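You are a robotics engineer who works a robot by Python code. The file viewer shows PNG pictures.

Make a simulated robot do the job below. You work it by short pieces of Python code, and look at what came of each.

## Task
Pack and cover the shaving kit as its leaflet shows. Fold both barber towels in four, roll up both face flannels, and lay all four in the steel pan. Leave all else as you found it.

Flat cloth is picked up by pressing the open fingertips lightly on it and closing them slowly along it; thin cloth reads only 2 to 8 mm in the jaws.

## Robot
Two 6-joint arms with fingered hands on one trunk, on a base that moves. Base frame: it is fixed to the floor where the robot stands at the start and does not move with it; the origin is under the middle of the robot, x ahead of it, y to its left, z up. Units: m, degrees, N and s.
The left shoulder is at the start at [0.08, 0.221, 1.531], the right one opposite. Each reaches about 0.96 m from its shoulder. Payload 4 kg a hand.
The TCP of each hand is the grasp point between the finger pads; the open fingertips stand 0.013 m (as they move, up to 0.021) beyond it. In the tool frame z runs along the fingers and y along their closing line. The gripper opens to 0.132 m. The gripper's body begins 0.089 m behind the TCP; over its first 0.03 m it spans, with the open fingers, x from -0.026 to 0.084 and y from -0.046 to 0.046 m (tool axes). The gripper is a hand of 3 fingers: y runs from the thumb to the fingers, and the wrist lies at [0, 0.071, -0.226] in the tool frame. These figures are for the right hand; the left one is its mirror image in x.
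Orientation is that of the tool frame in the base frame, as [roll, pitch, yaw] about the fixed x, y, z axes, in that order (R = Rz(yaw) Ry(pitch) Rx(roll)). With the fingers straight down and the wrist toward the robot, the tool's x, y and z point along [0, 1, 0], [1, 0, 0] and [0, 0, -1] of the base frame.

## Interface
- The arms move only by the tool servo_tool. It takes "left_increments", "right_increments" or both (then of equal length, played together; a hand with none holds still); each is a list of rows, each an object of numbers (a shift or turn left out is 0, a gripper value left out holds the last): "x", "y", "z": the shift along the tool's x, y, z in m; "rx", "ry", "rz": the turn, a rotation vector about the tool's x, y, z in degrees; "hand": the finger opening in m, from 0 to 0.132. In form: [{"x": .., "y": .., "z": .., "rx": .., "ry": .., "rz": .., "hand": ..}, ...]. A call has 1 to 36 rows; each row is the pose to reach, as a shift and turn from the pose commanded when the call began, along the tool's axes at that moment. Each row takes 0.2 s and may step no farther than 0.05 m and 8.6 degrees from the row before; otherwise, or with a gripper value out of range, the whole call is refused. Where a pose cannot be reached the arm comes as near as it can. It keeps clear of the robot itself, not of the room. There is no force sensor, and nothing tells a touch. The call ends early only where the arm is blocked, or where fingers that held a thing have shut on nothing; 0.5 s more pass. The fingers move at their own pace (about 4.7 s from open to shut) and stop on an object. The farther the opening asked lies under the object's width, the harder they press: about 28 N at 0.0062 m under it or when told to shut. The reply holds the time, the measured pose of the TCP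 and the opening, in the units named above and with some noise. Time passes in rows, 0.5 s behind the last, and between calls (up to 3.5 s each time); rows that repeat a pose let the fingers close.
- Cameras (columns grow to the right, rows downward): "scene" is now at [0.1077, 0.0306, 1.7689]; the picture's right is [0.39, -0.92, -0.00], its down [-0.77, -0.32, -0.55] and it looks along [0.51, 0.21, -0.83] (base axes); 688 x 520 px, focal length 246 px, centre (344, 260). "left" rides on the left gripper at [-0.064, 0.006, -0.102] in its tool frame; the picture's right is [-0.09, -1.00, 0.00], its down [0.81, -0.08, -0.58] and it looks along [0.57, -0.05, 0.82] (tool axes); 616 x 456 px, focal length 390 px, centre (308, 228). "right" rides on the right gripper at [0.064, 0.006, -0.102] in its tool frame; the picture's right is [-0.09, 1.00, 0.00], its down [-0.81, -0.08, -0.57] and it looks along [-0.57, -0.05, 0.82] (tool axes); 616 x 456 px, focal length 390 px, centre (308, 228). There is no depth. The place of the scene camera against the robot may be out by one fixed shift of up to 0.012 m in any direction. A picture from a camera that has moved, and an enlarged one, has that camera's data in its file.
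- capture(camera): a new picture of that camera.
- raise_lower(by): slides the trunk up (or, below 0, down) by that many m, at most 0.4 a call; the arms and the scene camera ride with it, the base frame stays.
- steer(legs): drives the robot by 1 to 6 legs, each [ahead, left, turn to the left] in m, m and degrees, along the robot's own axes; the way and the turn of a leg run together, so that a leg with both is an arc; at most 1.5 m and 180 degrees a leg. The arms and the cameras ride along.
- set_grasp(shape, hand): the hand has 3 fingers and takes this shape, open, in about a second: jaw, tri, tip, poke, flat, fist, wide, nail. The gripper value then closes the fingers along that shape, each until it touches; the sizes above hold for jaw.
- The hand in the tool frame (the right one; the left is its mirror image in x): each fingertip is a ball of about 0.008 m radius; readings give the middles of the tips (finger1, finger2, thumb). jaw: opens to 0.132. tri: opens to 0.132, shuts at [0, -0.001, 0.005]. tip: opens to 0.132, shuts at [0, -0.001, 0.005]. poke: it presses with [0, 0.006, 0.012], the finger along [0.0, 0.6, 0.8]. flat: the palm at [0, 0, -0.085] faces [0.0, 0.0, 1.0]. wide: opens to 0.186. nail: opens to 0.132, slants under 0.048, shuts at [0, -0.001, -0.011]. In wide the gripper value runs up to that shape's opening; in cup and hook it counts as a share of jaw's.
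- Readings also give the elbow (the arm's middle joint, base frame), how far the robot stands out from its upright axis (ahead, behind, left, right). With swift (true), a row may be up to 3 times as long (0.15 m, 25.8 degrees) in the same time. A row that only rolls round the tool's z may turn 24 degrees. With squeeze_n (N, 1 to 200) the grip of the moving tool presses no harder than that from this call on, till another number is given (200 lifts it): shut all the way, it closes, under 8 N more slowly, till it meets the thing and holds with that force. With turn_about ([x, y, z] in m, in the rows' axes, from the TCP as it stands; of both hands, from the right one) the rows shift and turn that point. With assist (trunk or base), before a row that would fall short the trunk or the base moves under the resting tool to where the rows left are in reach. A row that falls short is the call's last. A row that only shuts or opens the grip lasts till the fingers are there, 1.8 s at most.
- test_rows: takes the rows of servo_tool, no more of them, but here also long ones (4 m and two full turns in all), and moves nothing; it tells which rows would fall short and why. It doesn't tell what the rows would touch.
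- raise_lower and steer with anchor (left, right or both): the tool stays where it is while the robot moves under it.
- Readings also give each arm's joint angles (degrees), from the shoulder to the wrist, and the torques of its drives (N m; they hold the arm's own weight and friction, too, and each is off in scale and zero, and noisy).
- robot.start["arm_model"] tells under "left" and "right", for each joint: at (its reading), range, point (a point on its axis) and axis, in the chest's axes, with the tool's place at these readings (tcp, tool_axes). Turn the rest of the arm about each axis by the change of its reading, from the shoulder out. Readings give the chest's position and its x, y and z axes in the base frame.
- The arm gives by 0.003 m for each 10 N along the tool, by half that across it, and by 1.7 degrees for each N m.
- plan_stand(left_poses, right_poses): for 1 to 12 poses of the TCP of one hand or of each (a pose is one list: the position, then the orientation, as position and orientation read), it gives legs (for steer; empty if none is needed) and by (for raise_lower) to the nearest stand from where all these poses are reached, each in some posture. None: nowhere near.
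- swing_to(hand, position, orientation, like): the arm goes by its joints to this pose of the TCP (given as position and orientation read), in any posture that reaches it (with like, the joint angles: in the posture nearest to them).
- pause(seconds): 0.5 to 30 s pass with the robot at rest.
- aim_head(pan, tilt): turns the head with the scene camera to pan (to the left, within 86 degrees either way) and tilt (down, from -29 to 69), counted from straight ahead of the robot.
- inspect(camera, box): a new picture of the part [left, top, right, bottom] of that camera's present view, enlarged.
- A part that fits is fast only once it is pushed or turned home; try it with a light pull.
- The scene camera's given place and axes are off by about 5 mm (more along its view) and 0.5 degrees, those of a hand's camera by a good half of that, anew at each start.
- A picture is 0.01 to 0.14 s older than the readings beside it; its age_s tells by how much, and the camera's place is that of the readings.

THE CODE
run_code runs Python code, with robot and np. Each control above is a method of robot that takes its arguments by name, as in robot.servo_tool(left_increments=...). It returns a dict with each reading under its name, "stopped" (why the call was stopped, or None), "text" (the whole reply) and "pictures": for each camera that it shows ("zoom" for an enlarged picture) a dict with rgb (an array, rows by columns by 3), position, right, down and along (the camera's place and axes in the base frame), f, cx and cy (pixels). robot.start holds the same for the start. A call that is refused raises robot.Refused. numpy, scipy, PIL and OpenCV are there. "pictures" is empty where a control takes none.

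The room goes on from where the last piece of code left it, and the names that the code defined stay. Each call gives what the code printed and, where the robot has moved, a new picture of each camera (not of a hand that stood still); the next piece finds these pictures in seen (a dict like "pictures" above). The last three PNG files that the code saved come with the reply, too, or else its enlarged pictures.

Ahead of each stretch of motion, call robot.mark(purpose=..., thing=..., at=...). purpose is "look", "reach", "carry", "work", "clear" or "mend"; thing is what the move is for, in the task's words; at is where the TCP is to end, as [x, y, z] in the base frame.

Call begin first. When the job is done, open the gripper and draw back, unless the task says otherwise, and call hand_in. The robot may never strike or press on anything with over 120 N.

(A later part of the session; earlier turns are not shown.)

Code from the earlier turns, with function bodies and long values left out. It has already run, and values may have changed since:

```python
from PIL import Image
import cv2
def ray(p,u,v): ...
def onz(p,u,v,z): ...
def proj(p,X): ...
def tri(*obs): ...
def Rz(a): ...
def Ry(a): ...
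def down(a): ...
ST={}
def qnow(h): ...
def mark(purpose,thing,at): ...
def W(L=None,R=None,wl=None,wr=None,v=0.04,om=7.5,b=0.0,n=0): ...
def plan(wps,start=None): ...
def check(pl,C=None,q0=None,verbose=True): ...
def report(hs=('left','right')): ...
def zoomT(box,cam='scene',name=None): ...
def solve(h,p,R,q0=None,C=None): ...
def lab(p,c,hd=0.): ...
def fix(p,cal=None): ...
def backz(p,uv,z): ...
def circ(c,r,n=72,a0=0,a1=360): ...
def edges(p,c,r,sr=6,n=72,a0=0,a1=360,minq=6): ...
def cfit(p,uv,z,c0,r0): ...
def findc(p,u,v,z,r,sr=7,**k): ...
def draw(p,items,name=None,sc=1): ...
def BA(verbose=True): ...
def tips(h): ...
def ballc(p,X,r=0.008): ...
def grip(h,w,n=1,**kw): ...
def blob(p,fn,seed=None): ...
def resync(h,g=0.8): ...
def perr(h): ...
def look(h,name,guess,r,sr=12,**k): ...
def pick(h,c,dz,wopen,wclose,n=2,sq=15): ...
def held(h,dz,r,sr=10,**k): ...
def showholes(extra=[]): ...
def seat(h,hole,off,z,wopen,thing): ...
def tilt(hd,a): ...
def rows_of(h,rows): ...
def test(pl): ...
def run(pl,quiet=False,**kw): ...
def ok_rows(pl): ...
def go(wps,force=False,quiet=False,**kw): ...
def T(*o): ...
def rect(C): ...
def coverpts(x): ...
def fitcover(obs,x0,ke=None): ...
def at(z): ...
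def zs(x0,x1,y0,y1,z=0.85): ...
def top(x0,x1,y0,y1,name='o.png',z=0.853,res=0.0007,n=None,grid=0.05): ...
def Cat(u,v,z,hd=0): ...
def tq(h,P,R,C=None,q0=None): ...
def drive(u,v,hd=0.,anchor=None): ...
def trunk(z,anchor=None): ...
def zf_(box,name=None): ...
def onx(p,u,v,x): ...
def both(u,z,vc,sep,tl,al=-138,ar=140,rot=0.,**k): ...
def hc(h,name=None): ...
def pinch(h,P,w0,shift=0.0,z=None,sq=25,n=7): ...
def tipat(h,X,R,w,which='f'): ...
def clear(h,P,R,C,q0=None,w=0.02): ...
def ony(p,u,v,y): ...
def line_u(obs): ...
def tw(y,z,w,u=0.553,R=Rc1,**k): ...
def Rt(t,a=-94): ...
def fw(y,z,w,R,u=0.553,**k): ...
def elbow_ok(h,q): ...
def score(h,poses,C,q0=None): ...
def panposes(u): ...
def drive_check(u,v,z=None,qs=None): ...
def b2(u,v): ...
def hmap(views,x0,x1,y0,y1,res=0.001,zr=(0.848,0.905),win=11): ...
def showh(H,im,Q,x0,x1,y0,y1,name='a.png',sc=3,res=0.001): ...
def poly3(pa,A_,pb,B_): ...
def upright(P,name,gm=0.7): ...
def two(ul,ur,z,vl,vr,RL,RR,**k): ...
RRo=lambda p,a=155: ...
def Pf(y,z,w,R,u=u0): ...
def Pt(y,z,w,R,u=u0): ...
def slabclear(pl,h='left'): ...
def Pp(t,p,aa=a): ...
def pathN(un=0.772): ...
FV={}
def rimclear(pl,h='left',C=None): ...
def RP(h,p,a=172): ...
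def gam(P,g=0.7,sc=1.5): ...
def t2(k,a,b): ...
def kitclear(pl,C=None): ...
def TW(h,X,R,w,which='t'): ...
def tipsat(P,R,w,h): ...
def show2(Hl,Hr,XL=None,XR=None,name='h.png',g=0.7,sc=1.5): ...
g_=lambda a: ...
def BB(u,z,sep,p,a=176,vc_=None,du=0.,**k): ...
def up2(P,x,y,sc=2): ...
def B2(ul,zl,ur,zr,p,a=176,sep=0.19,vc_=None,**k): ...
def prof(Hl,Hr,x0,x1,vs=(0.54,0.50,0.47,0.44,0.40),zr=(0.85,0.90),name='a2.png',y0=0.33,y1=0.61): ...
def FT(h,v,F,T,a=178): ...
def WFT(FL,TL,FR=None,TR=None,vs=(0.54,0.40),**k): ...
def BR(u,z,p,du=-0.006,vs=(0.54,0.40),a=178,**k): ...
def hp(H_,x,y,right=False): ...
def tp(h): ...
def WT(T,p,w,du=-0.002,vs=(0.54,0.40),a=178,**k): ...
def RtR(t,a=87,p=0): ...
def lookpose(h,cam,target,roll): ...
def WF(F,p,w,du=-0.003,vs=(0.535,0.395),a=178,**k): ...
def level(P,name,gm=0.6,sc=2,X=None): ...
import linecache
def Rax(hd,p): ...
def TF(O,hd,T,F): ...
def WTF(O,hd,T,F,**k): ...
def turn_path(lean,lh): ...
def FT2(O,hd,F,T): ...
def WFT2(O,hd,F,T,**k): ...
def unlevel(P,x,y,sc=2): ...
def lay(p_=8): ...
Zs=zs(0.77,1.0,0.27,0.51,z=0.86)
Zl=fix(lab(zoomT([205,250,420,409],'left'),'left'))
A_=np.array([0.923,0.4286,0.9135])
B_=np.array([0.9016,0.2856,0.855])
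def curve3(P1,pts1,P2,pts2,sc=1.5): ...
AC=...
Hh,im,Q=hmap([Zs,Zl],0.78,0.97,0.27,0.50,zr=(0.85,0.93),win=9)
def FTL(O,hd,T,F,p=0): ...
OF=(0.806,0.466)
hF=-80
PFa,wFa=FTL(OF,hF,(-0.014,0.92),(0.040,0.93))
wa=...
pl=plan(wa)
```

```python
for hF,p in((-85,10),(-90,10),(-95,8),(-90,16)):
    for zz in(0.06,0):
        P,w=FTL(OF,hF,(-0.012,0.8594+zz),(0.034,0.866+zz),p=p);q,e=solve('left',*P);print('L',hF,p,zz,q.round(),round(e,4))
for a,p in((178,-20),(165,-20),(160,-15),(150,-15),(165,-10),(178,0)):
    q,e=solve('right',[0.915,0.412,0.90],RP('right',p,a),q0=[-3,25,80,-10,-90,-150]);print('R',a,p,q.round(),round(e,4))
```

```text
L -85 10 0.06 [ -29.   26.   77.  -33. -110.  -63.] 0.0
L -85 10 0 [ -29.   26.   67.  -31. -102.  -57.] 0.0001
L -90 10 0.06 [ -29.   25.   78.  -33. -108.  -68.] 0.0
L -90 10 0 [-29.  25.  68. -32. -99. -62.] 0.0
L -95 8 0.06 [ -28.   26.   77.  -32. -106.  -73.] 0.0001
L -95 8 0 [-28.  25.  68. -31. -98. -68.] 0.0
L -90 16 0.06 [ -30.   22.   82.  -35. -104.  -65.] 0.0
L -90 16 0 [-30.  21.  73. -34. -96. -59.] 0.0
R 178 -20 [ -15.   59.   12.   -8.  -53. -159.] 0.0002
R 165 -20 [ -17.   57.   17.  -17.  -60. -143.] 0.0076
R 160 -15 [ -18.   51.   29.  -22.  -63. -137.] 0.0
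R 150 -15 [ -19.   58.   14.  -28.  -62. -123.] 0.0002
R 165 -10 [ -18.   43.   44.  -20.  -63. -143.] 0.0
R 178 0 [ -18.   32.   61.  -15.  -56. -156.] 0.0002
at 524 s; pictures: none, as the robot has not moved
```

```python
hF=-88
PFa,wFa=FTL(OF,hF,(-0.014,0.915),(0.038,0.923),p=10)
wa=[W(R=([0.80,0.14,1.05],RtR(0,a=125,p=0)),L=([0.785,0.55,1.01],RP('left',5,125)),wr=0.07,wl=0.045,v=0.035,b=0.04),W(R=([0.89,0.255,0.985],RP('right',-5,162)),L=PFa,wl=wFa,wr=0.035,v=0.03)]
mark('reach','teal face flannel',FTL(OF,hF,(-0.012,0.8594),(0.034,0.866),p=10)[0][0])
go(wa)
Hl,Hr=hc('left'),hc('right')
Pg,wg=FTL(OF,hF,(-0.012,0.8594),(0.034,0.868),p=10)
show2(Hl,Hr,tipsat(*Pg,wg,'left'),tipsat(np.array([0.915,0.412,0.902]),RP('right',-10,170),0.026,'right'))
```

```text
left rows 11 ikerr 0.0000@2 qmin [ -29   12   77  -42 -108 -149] qmax [-13  25 115 -24 -93 -65] dq 9.0 leaf 0.427 tab 0.139
right rows 11 ikerr 0.0000@10 qmin [  -4   21   82  -37 -101 -160] qmax [  15   29  105  -14  -78 -131] dq 5.0 leaf 0.115 tab 0.188
arm-arm 0.048
left p [0.8073 0.4548 0.9228] err mm [ 1.7  0.1 -0.6] deg 0.0 w 0.0365 q [ -29   25   78  -32 -108  -65]
right p [0.8903 0.2556 0.984 ] err mm [ 0.3  0.6 -1. ] deg 0.2 w 0.0345 q [  -4   28   83  -14  -79 -160]
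at 528 s; pictures: scene, right, left, h.png
```

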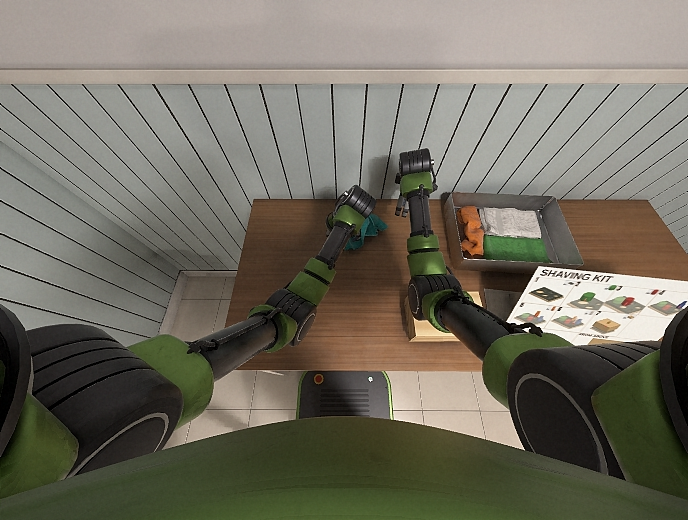

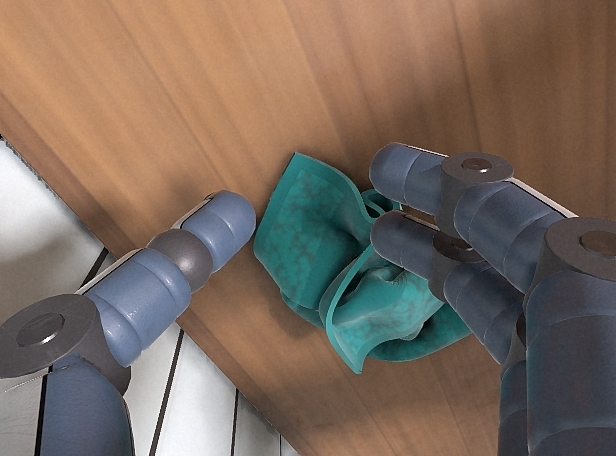

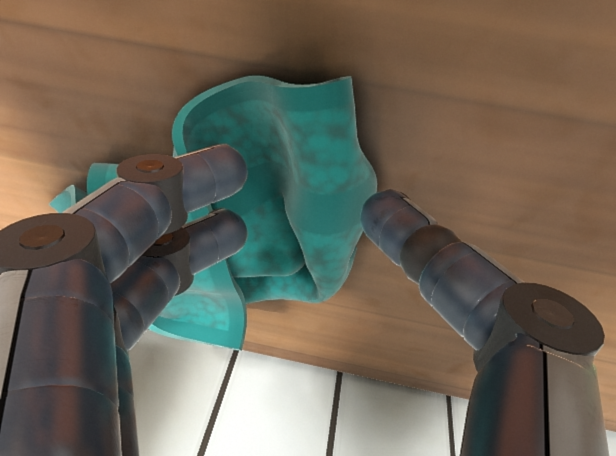

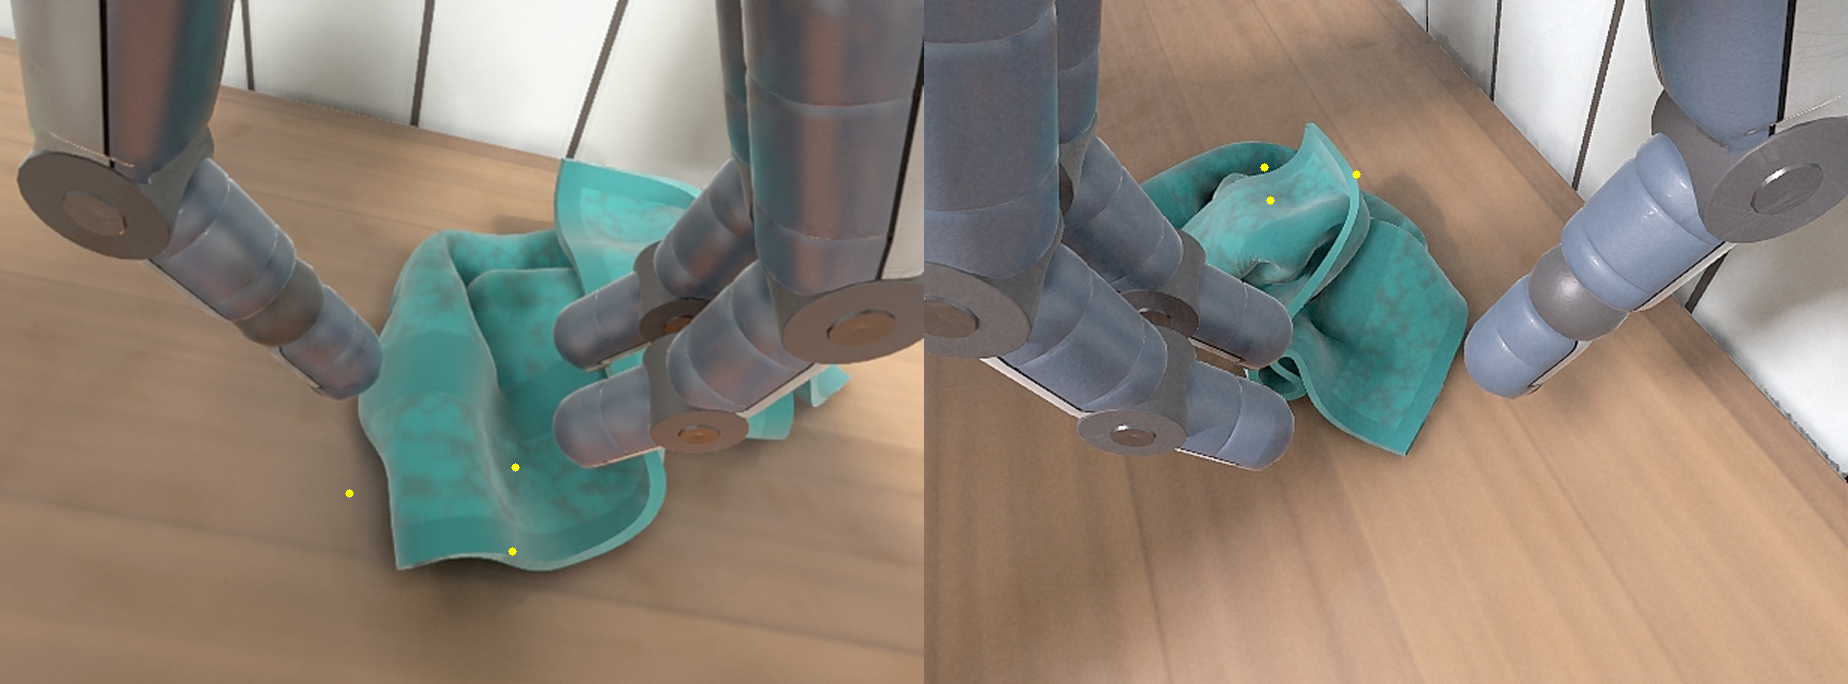

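```python
FV['teal_l2']=Hl;FV['teal_r2']=Hr
OF=(0.808,0.467)
def WL(O,hd,T,F,p=10,**k):
    P,w=FTL(O,hd,T,F,p=p);return W(L=P,wl=w,**k)
w1=[WL(OF,hF,(-0.013,0.870),(0.036,0.877),v=0.014),WL(OF,hF,(-0.012,0.8596),(0.035,0.866),v=0.006)]
w2=[WL(OF,hF,(0.005,0.8602),(0.029,0.8655),n=6),W(wl=0.0,n=3)]
go(w1,quiet=True);print(tips('left'))
go(w2,quiet=True,squeeze_n=25);report(['left'])
Hl,Hr=hc('left'),hc('right');show2(Hl,Hr)
Zs=zs(0.72,1.0,-0.09,0.05,z=0.86);Image.fromarray(g_(Zs['rgb'])).save('a2.png');FV['or_pan_s']=Zs
```

```text
[[0.7978 0.4321 0.8654]
 [0.8218 0.432  0.8694]
 [0.8098 0.4784 0.8611]]
left p [0.8093 0.4512 0.8668] err mm [ 1.5  0.  -0.3] deg 0.2 w 0.0083 q [-27  24  71 -27 -98 -62]
at 532 s; pictures: scene, left, h.png, a2.png
```

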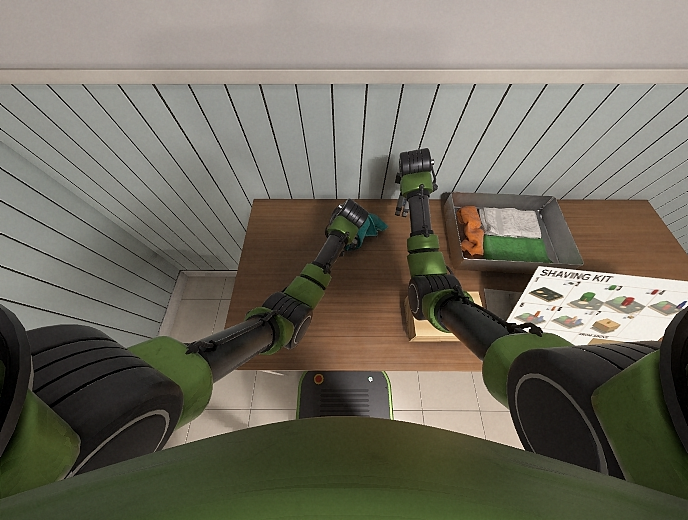

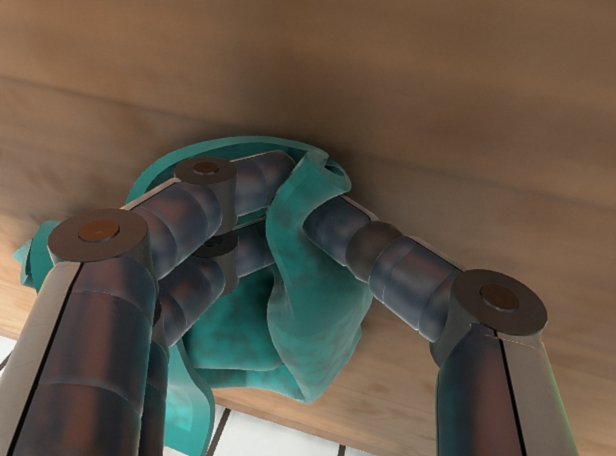

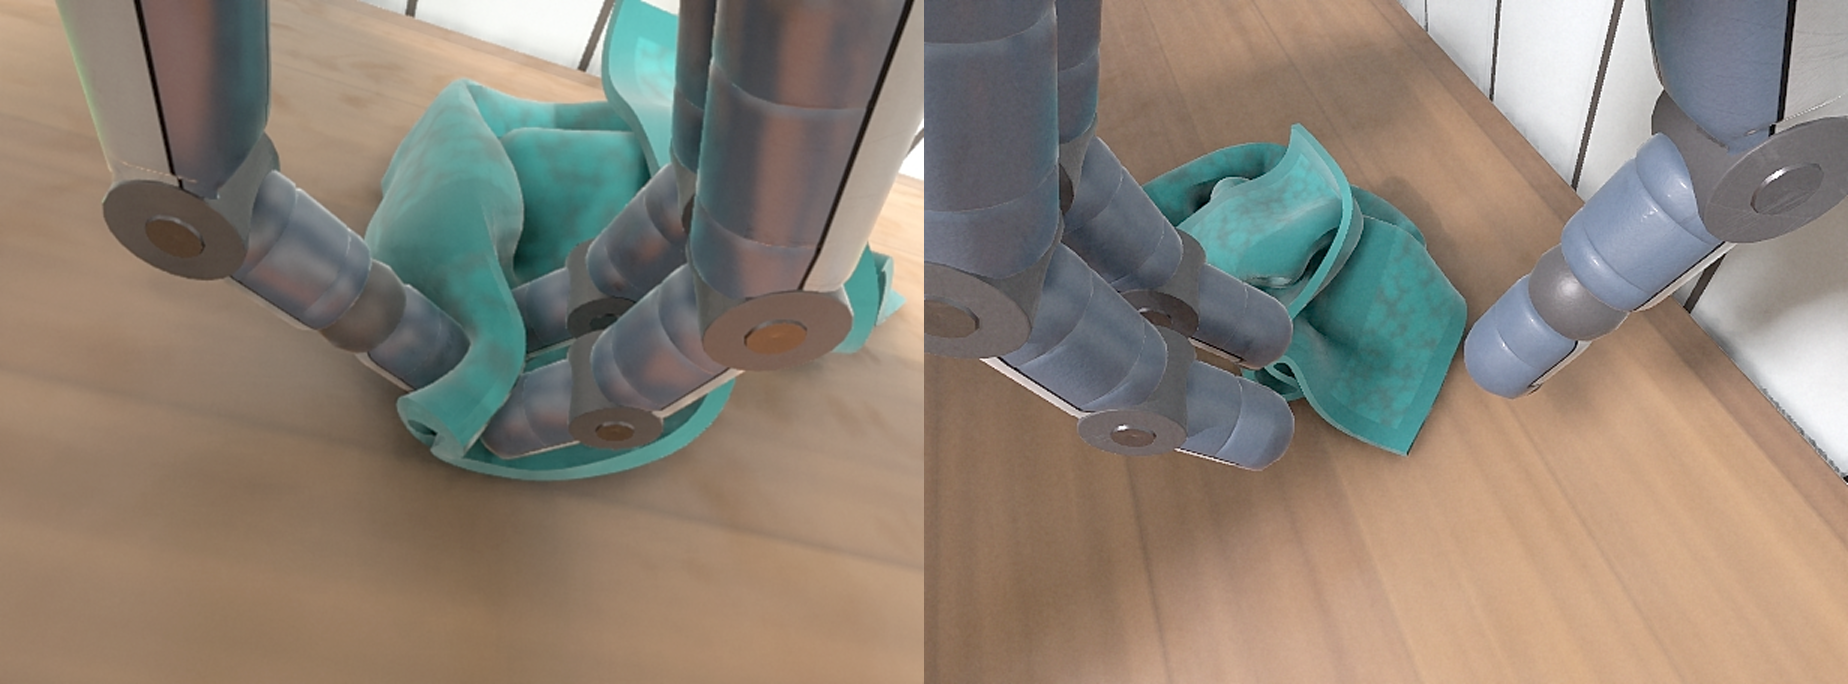

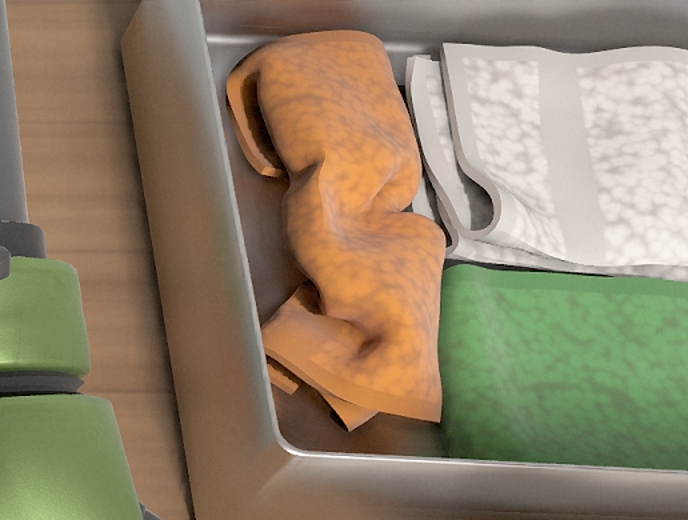

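```python
RLl=tilt(-90,36)@tilt(0,14)@down(-100);PLl=np.array([0.800,0.462,0.885])
RA=RP('right',-10,166)
w=[W(L=(PLl,RLl),R=([0.905,0.33,0.965],RA),wr=0.034,v=0.02,om=6,b=0.01),W(R=([0.912,0.405,0.945],RA),v=0.02)]
pl=plan(w);print(check(pl))
pl2=plan(w+[W(R=[0.912,0.412,0.90])]);check(pl2)
```

```text
left rows 8 ikerr 0.0000@4 qmin [-25  13  76 -23 -95 -71] qmax [-19  21  87 -10 -85 -64] dq 4.0 leaf 0.460 tab 0.079
right rows 8 ikerr 0.0000@7 qmin [ -17   30   56  -18  -78 -159] qmax [  -6   40   79  -14  -72 -148] dq 4.0 leaf 0.234 tab 0.162
arm-arm 0.060
True
left rows 10 ikerr 0.0000@4 qmin [-25  13  76 -23 -95 -71] qmax [-19  21  87 -10 -85 -64] dq 4.0 leaf 0.460 tab 0.079
right rows 10 ikerr 0.0000@9 qmin [ -18   30   46  -19  -78 -159] qmax [  -6   42   79  -14  -64 -144] dq 5.0 leaf 0.234 tab 0.117
arm-arm 0.043
at 532 s; pictures: none, as the robot has not moved
```

```python
mark('reach','teal face flannel',[0.912,0.412,0.90])
go(w,quiet=True);report()
Hl,Hr=hc('left'),hc('right')
show2(Hl,Hr,None,tipsat(np.array([0.912,0.412,0.902]),RA,0.034,'right'))
```

```text
left p [0.8017 0.4626 0.8846] err mm [ 1.7  0.6 -0.4] deg 0.1 w 0.0083 q [-19  12  87 -10 -85 -71]
right p [0.9125 0.4063 0.9443] err mm [ 0.5  1.3 -0.7] deg 0.2 w 0.0345 q [ -17   40   57  -18  -72 -148]
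at 534 s; pictures: scene, right, left, h.png
```

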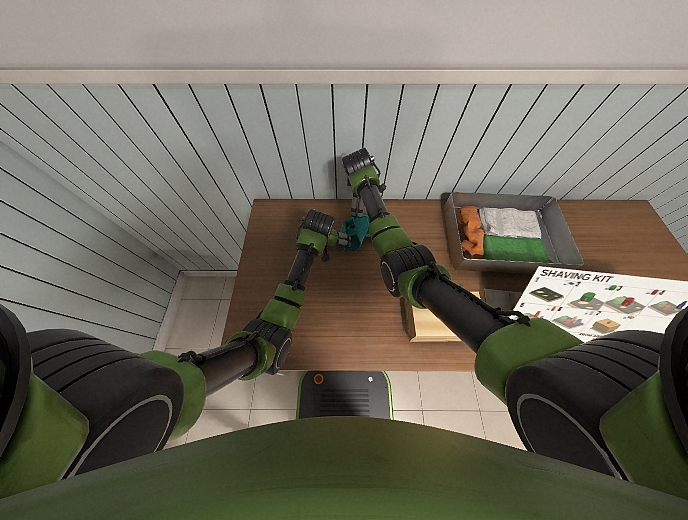

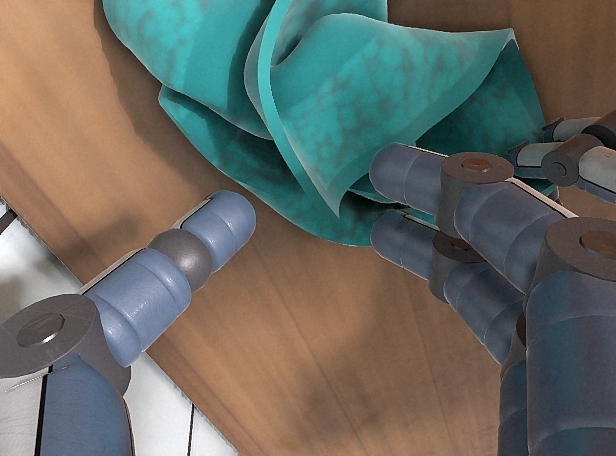

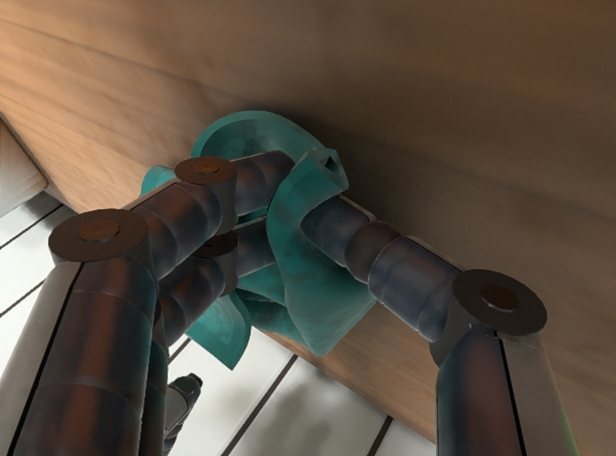

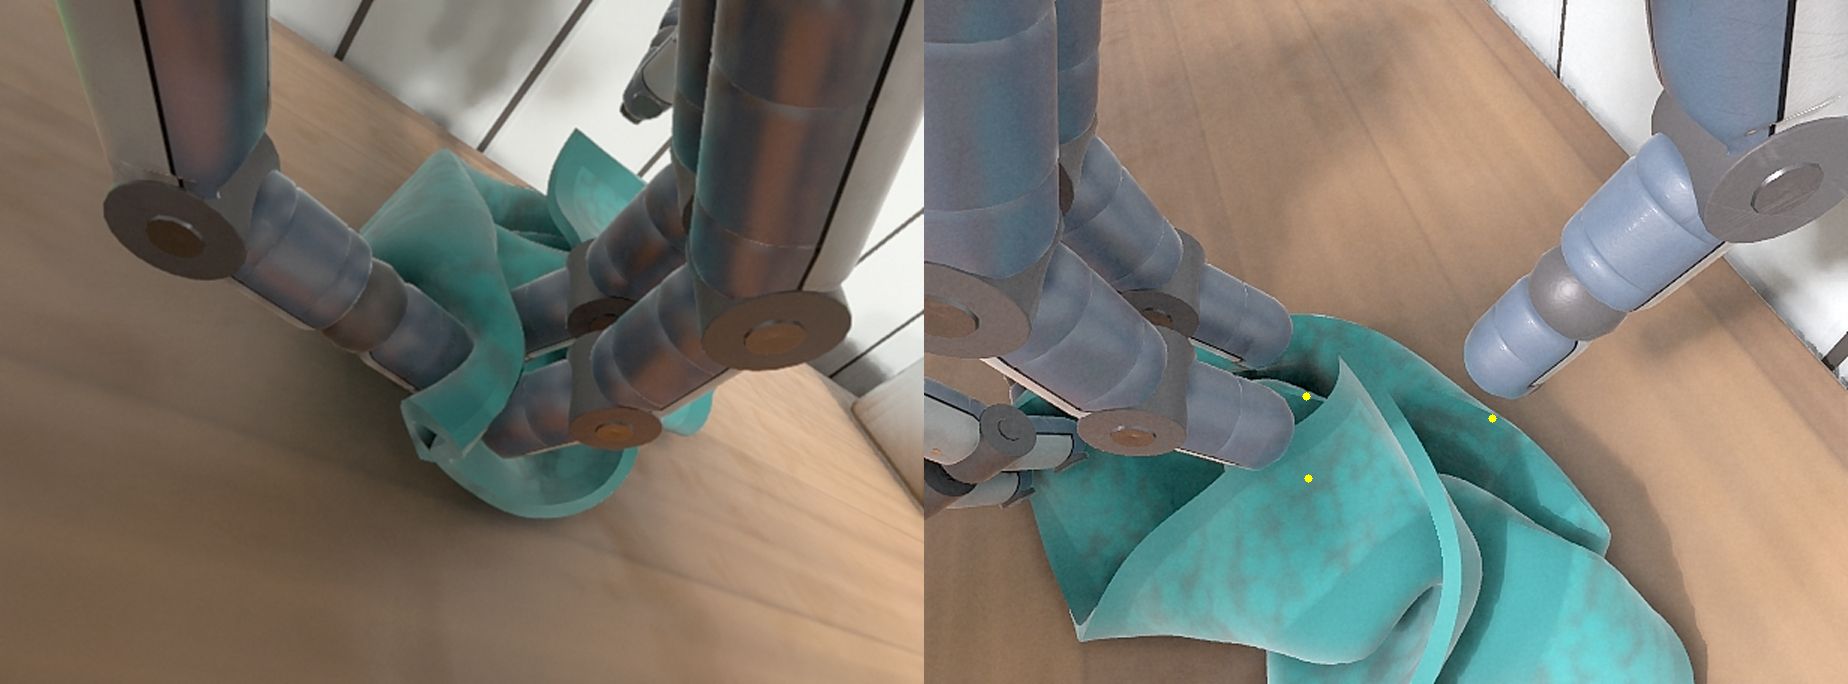

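```python
print(tri((Hr,339,219),(Hl,233,370)))
print(poly3(Hl,[(220,360),(205,347),(192,336)],Hr,[(339,219),(315,185),(290,150),(272,110),(270,60),(275,10)]).round(4))
print(poly3(Hl,[(242,355),(250,335),(247,312),(235,292)],Hr,[(339,219),(341,200),(352,185),(368,173),(400,155),(430,130),(465,95)]).round(4))
Zs=zs(0.84,0.97,0.33,0.47,z=0.89);Image.fromarray(g_(Zs['rgb'])).save('a2.png')
```

```text
(array([0.9039, 0.4298, 0.9162]), [0.0013, 0.0013])
[[0.9047 0.4215 0.9167 0.0001]
 [0.9079 0.4078 0.9153 0.0001]
 [0.9109 0.395  0.9141 0.    ]]
[[0.9019 0.4307 0.9089 0.    ]
 [0.897  0.4293 0.8994 0.    ]
 [0.8836 0.4264 0.8943 0.    ]
 [0.8674 0.4233 0.8944 0.0001]]
at 534 s; pictures: a2.png
```

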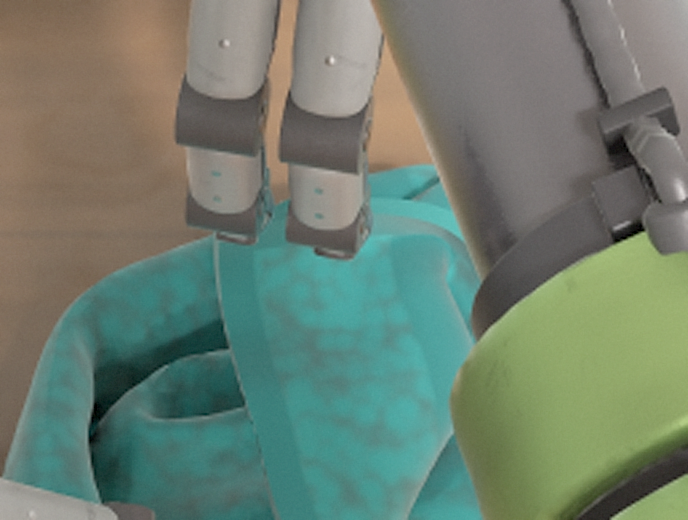

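```python
RA=RP('right',-6,174)
PA=np.array([0.9025,0.413,0.9025])
print(tipsat(PA,RA,0.026,'right').round(4))
w=[W(R=(PA+[0.002,0,0.018],RA),wr=0.028,v=0.012,b=0.004),W(R=(PA,RA),wr=0.026,v=0.008)]
go(w)
Hl,Hr=hc('left'),hc('right');show2(Hl,Hr)
```

```text
[[0.88   0.4033 0.8998]
 [0.8825 0.4271 0.8996]
 [0.9229 0.4108 0.8963]]
right rows 5 ikerr 0.0001@2 qmin [ -18   35   58  -17  -69 -154] qmax [ -17   38   60  -15  -62 -150] dq 3.0 leaf 0.286 tab 0.121
arm-arm 0.042
right p [0.9029 0.4144 0.9017] err mm [ 0.4  1.4 -0.8] deg 0.4 w 0.0255 q [ -18   35   59  -16  -63 -152]
at 535 s; pictures: scene, right, h.png
```

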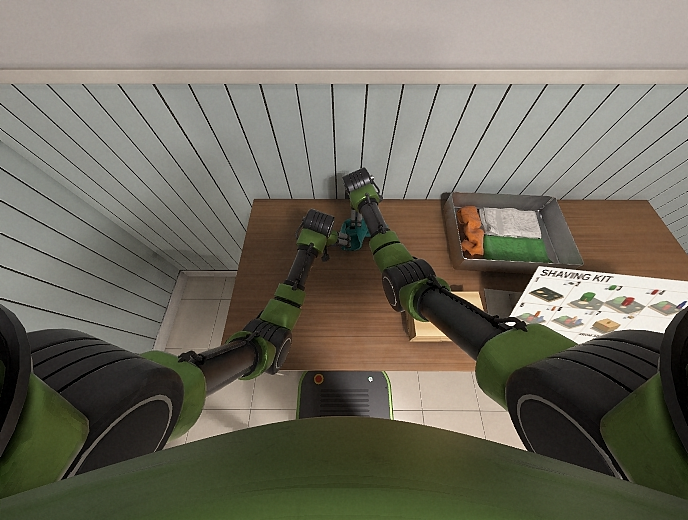

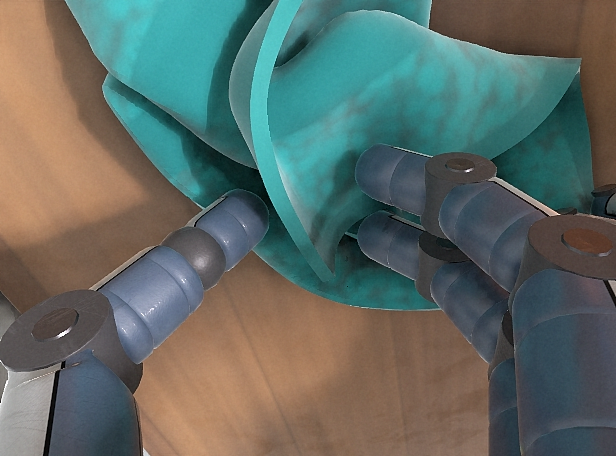

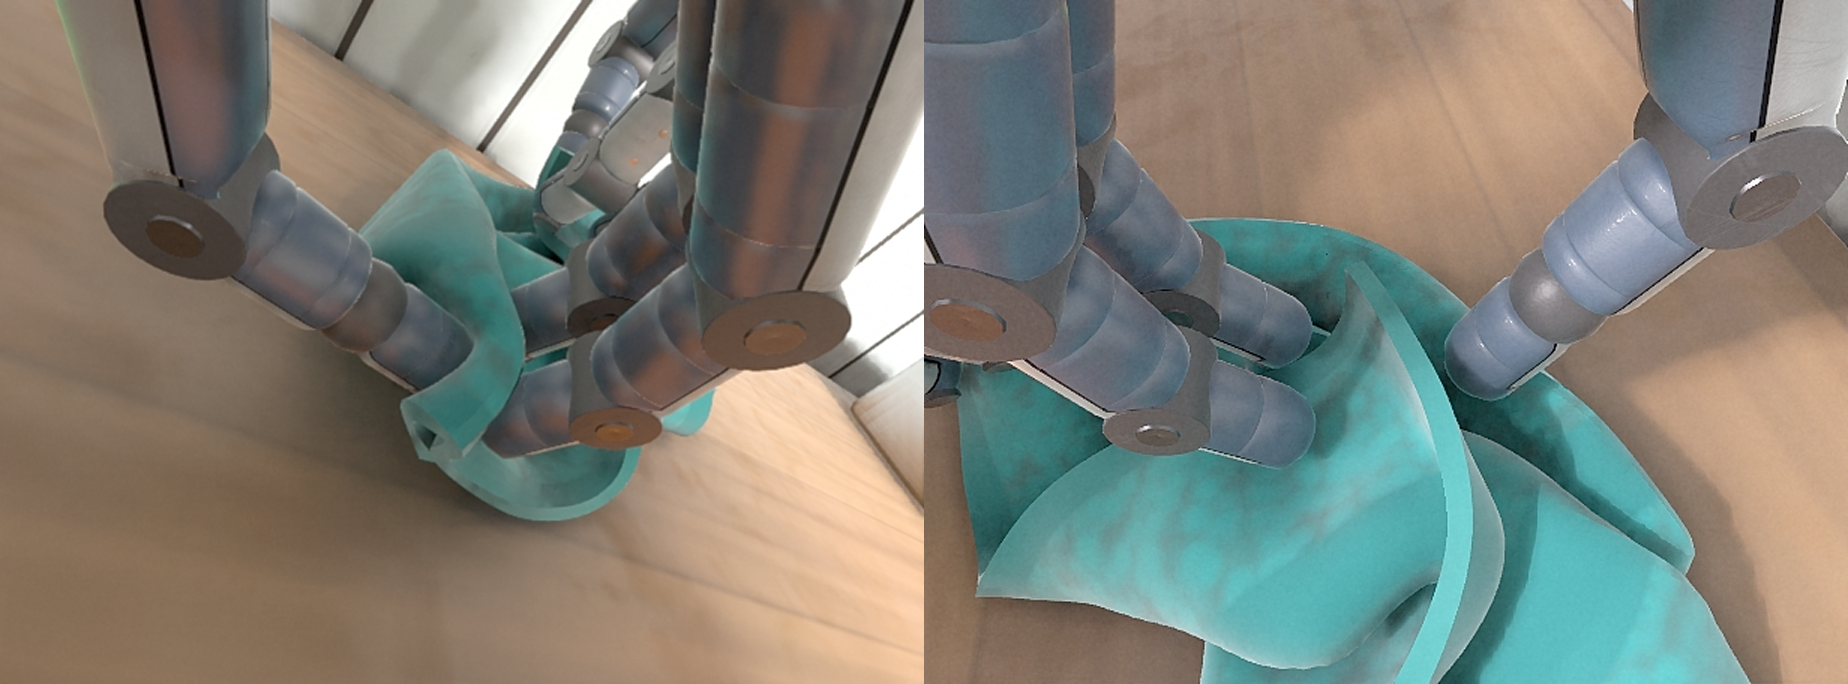

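```python
go([W(R=PA+[-0.003,-0.002,-0.001],wr=0.008,n=4),W(wr=0.0,n=3)],quiet=True,squeeze_n=25);report(['right'])
Hl,Hr=hc('left'),hc('right');show2(Hl,Hr,name='a1.png')
RLh=tilt(-90,20)@tilt(0,24)@down(-112)
wl_=[W(L=([0.805,0.48,0.925],tilt(-90,32)@tilt(0,16)@down(-103)),R=([0.885,0.395,0.95],RP('right',-2,172)),v=0.015,b=0.02),
     W(L=([0.835,0.535,1.03],RLh),R=([0.86,0.385,1.04],RP('right',8,170)),v=0.025,b=0.04),
     W(L=([0.865,0.555,1.13],RLh),R=([0.865,0.385,1.13],RP('right',12,168)),v=0.025)]
pl=plan(wl_);print(check(pl))
if ST['right_gripper_width']>0.0015:
    mark('work','teal face flannel',wl_[-1]['left'][0]);go(wl_,quiet=True);report()
    Hl,Hr=hc('left'),hc('right');show2(Hl,Hr)
    zf_([270,120,440,260],'z.png')
```

```text
right p [0.9003 0.4125 0.9005] err mm [ 0.8  1.5 -1. ] deg 0.4 w 0.0107 q [ -18   34   60  -16  -63 -153]
left rows 13 ikerr 0.0000@5 qmin [ -19   12   89  -30 -104  -98] qmax [-15  26 108 -12 -86 -72] dq 3.0 leaf 0.521 tab 0.090
right rows 13 ikerr 0.0000@0 qmin [ -19   23   65  -23  -86 -156] qmax [ -17   32  106  -16  -65 -153] dq 5.0 leaf 0.276 tab 0.133
arm-arm 0.040
True
left p [0.866  0.5546 1.1297] err mm [ 1.  -0.4 -0.3] deg 0.3 w 0.0063 q [ -15   26  109  -30 -105  -98]
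right p [0.8655 0.3867 1.1294] err mm [ 0.5  1.7 -0.6] deg 0.4 w 0.0105 q [ -19   28  106  -22  -87 -156]
at 542 s; pictures: scene, right, left, a1.png, h.png, z.png
```

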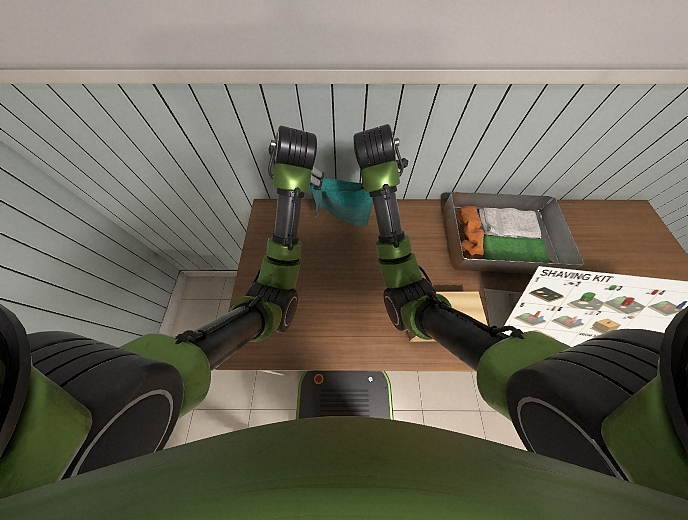

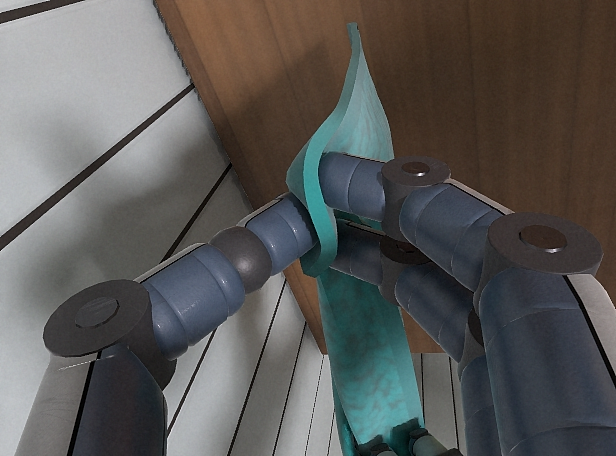

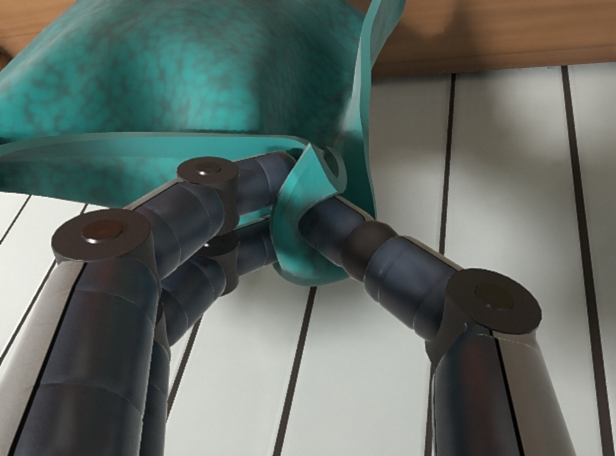

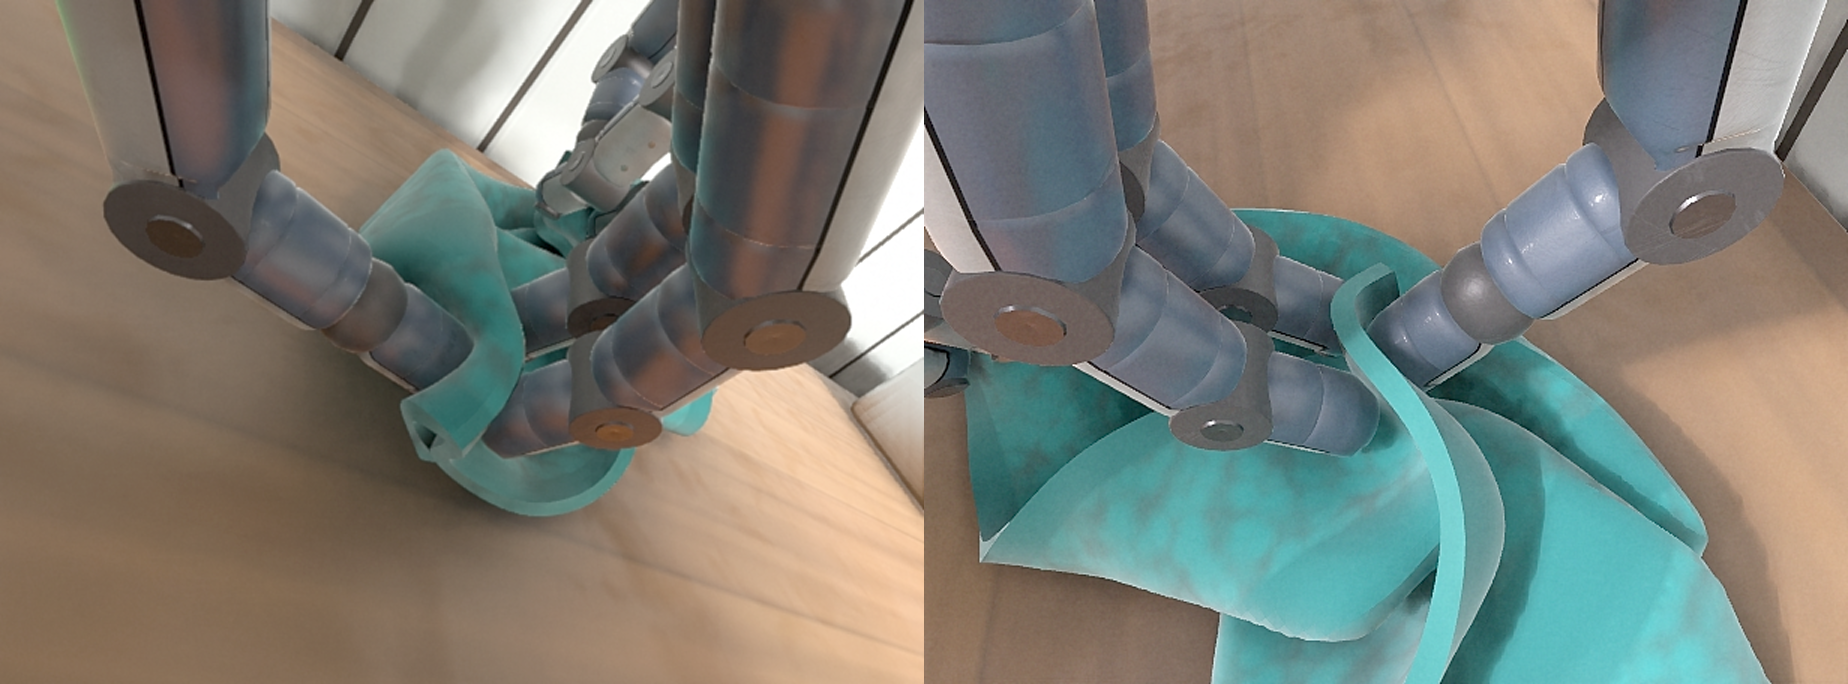

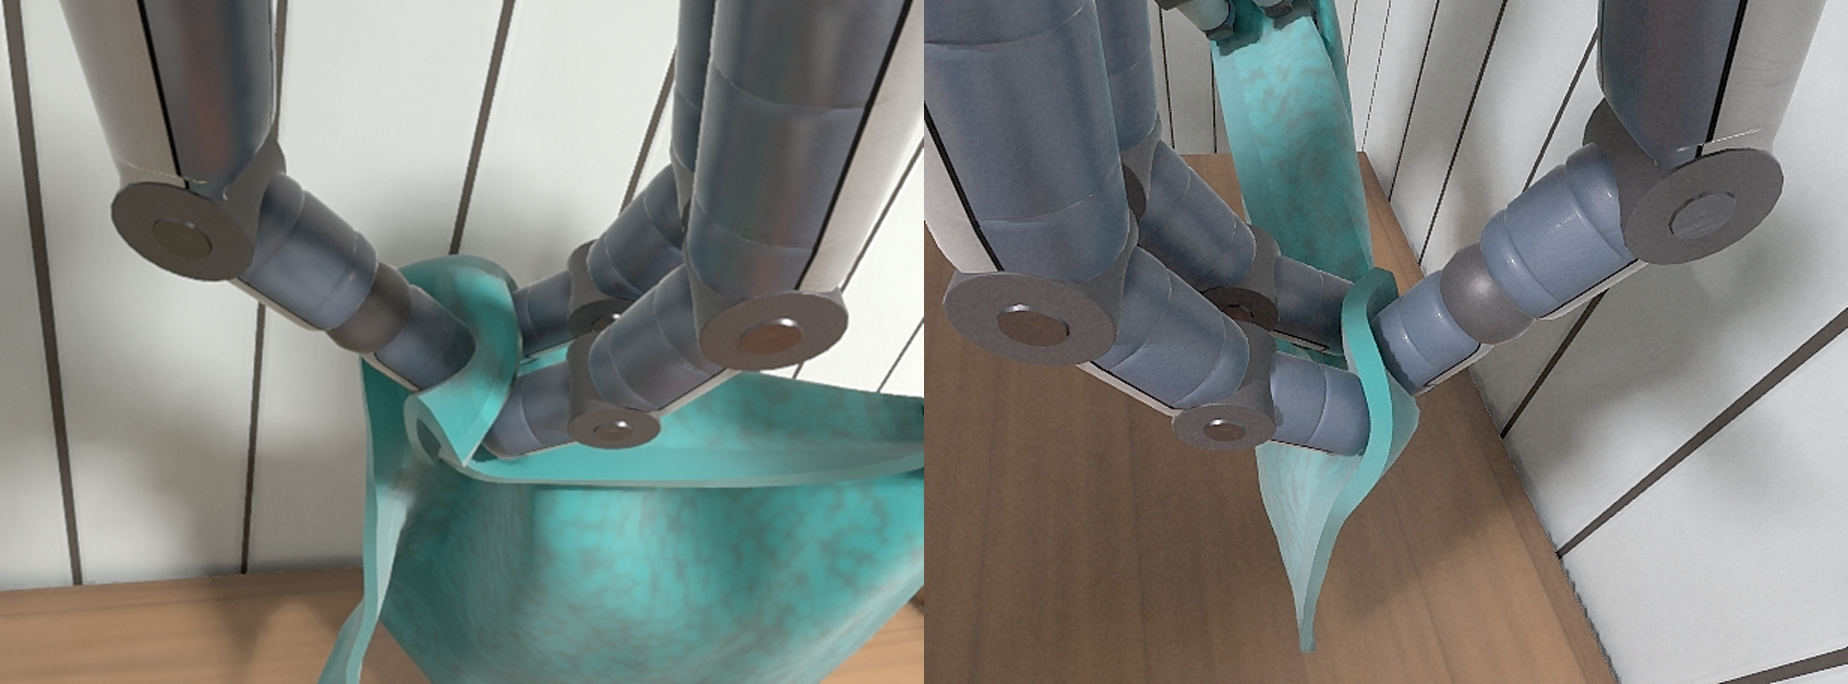

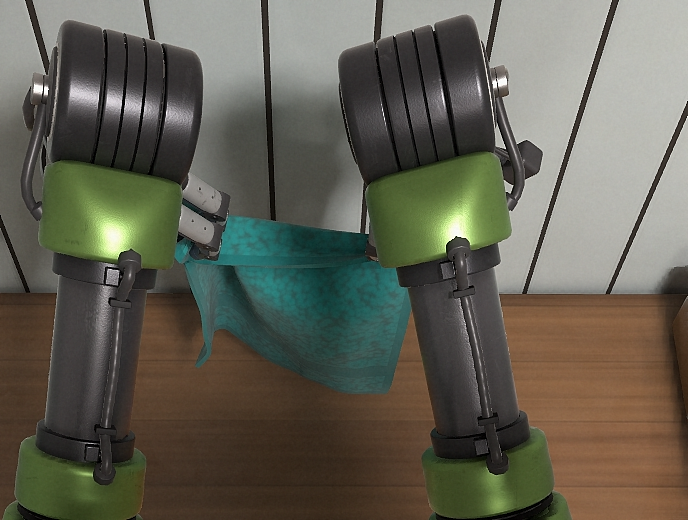

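```python
Zs=zs(0.84,0.98,0.33,0.62,z=0.98);Image.fromarray(cv2.resize(g_(Zs['rgb']),None,fx=1.5,fy=1.5,interpolation=cv2.INTER_CUBIC)).save('a2.png')
o,d=ray(Hr,354,22);print([ (o+d*(z-o[2])/d[2]).round(3) for z in (1.05,1.0,0.95,0.9,0.86)])
uv=proj(Zs,np.array([o+d*(z-o[2])/d[2] for z in (1.05,1.0,0.95,0.9,0.86)]));print(uv*1.5)
```

```text
[array([0.852, 0.352, 1.05 ]), array([0.859, 0.36 , 1.   ]), array([0.867, 0.368, 0.95 ]), array([0.874, 0.376, 0.9  ]), array([0.88 , 0.383, 0.86 ])]
[[968.5934 415.2978]
 [917.4355 511.2224]
 [871.7497 596.8865]
 [830.7027 673.8527]
 [800.7486 730.0186]]
at 545 s; pictures: a2.png
```

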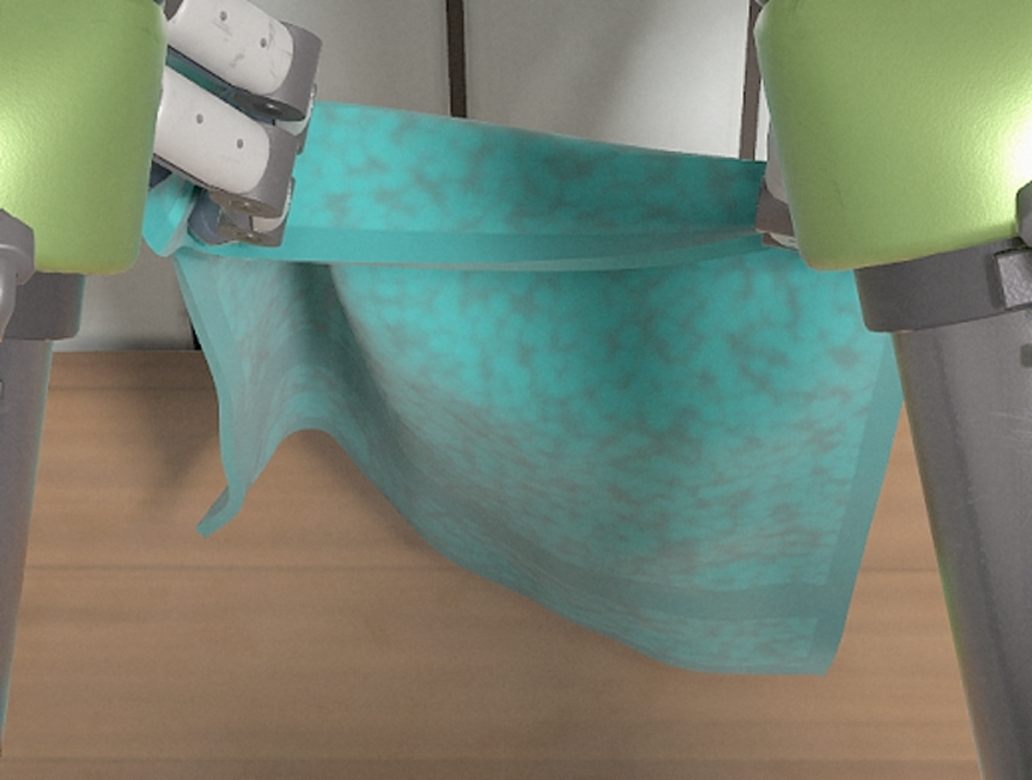

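```python
print(onz(Zs,205/1.5,535/1.5,0.88).round(3),onz(Zs,305/1.5,428/1.5,0.90).round(3))
w=[W(L=([0.86,0.625,1.125],tilt(-90,2)@tilt(0,10)@down(-152)),R=([0.875,0.45,1.115],RP('right',14,168)),v=0.015,om=6)]
go(w)
Hl,Hr=hc('left'),hc('right');show2(Hl,Hr)
Zs=zs(0.84,1.0,0.38,0.72,z=0.98);Image.fromarray(cv2.resize(g_(Zs['rgb']),None,fx=1.5,fy=1.5,interpolation=cv2.INTER_CUBIC)).save('a2.png')
```

```text
[0.944 0.582 0.88 ] [0.974 0.548 0.9  ]
left rows 9 ikerr 0.0000@0 qmin [ -14   27  108  -29 -103 -149] qmax [ -10   27  108  -23  -91 -104] dq 6.0 leaf 0.581 tab 0.207
right rows 9 ikerr 0.0001@0 qmin [ -26   28   99  -28  -86 -155] qmax [ -20   30  105  -23  -82 -149] dq 1.0 leaf 0.287 tab 0.212
arm-arm 0.026
left p [0.8621 0.6245 1.1253] err mm [ 2.1 -0.5  0.3] deg 0.1 w 0.006 q [ -10   27  109  -23  -91 -149]
right p [0.8751 0.4537 1.1154] err mm [0.1 3.7 0.4] deg 0.5 w 0.0105 q [ -26   30   99  -28  -82 -149]
at 549 s; pictures: scene, right, left, h.png, a2.png
```

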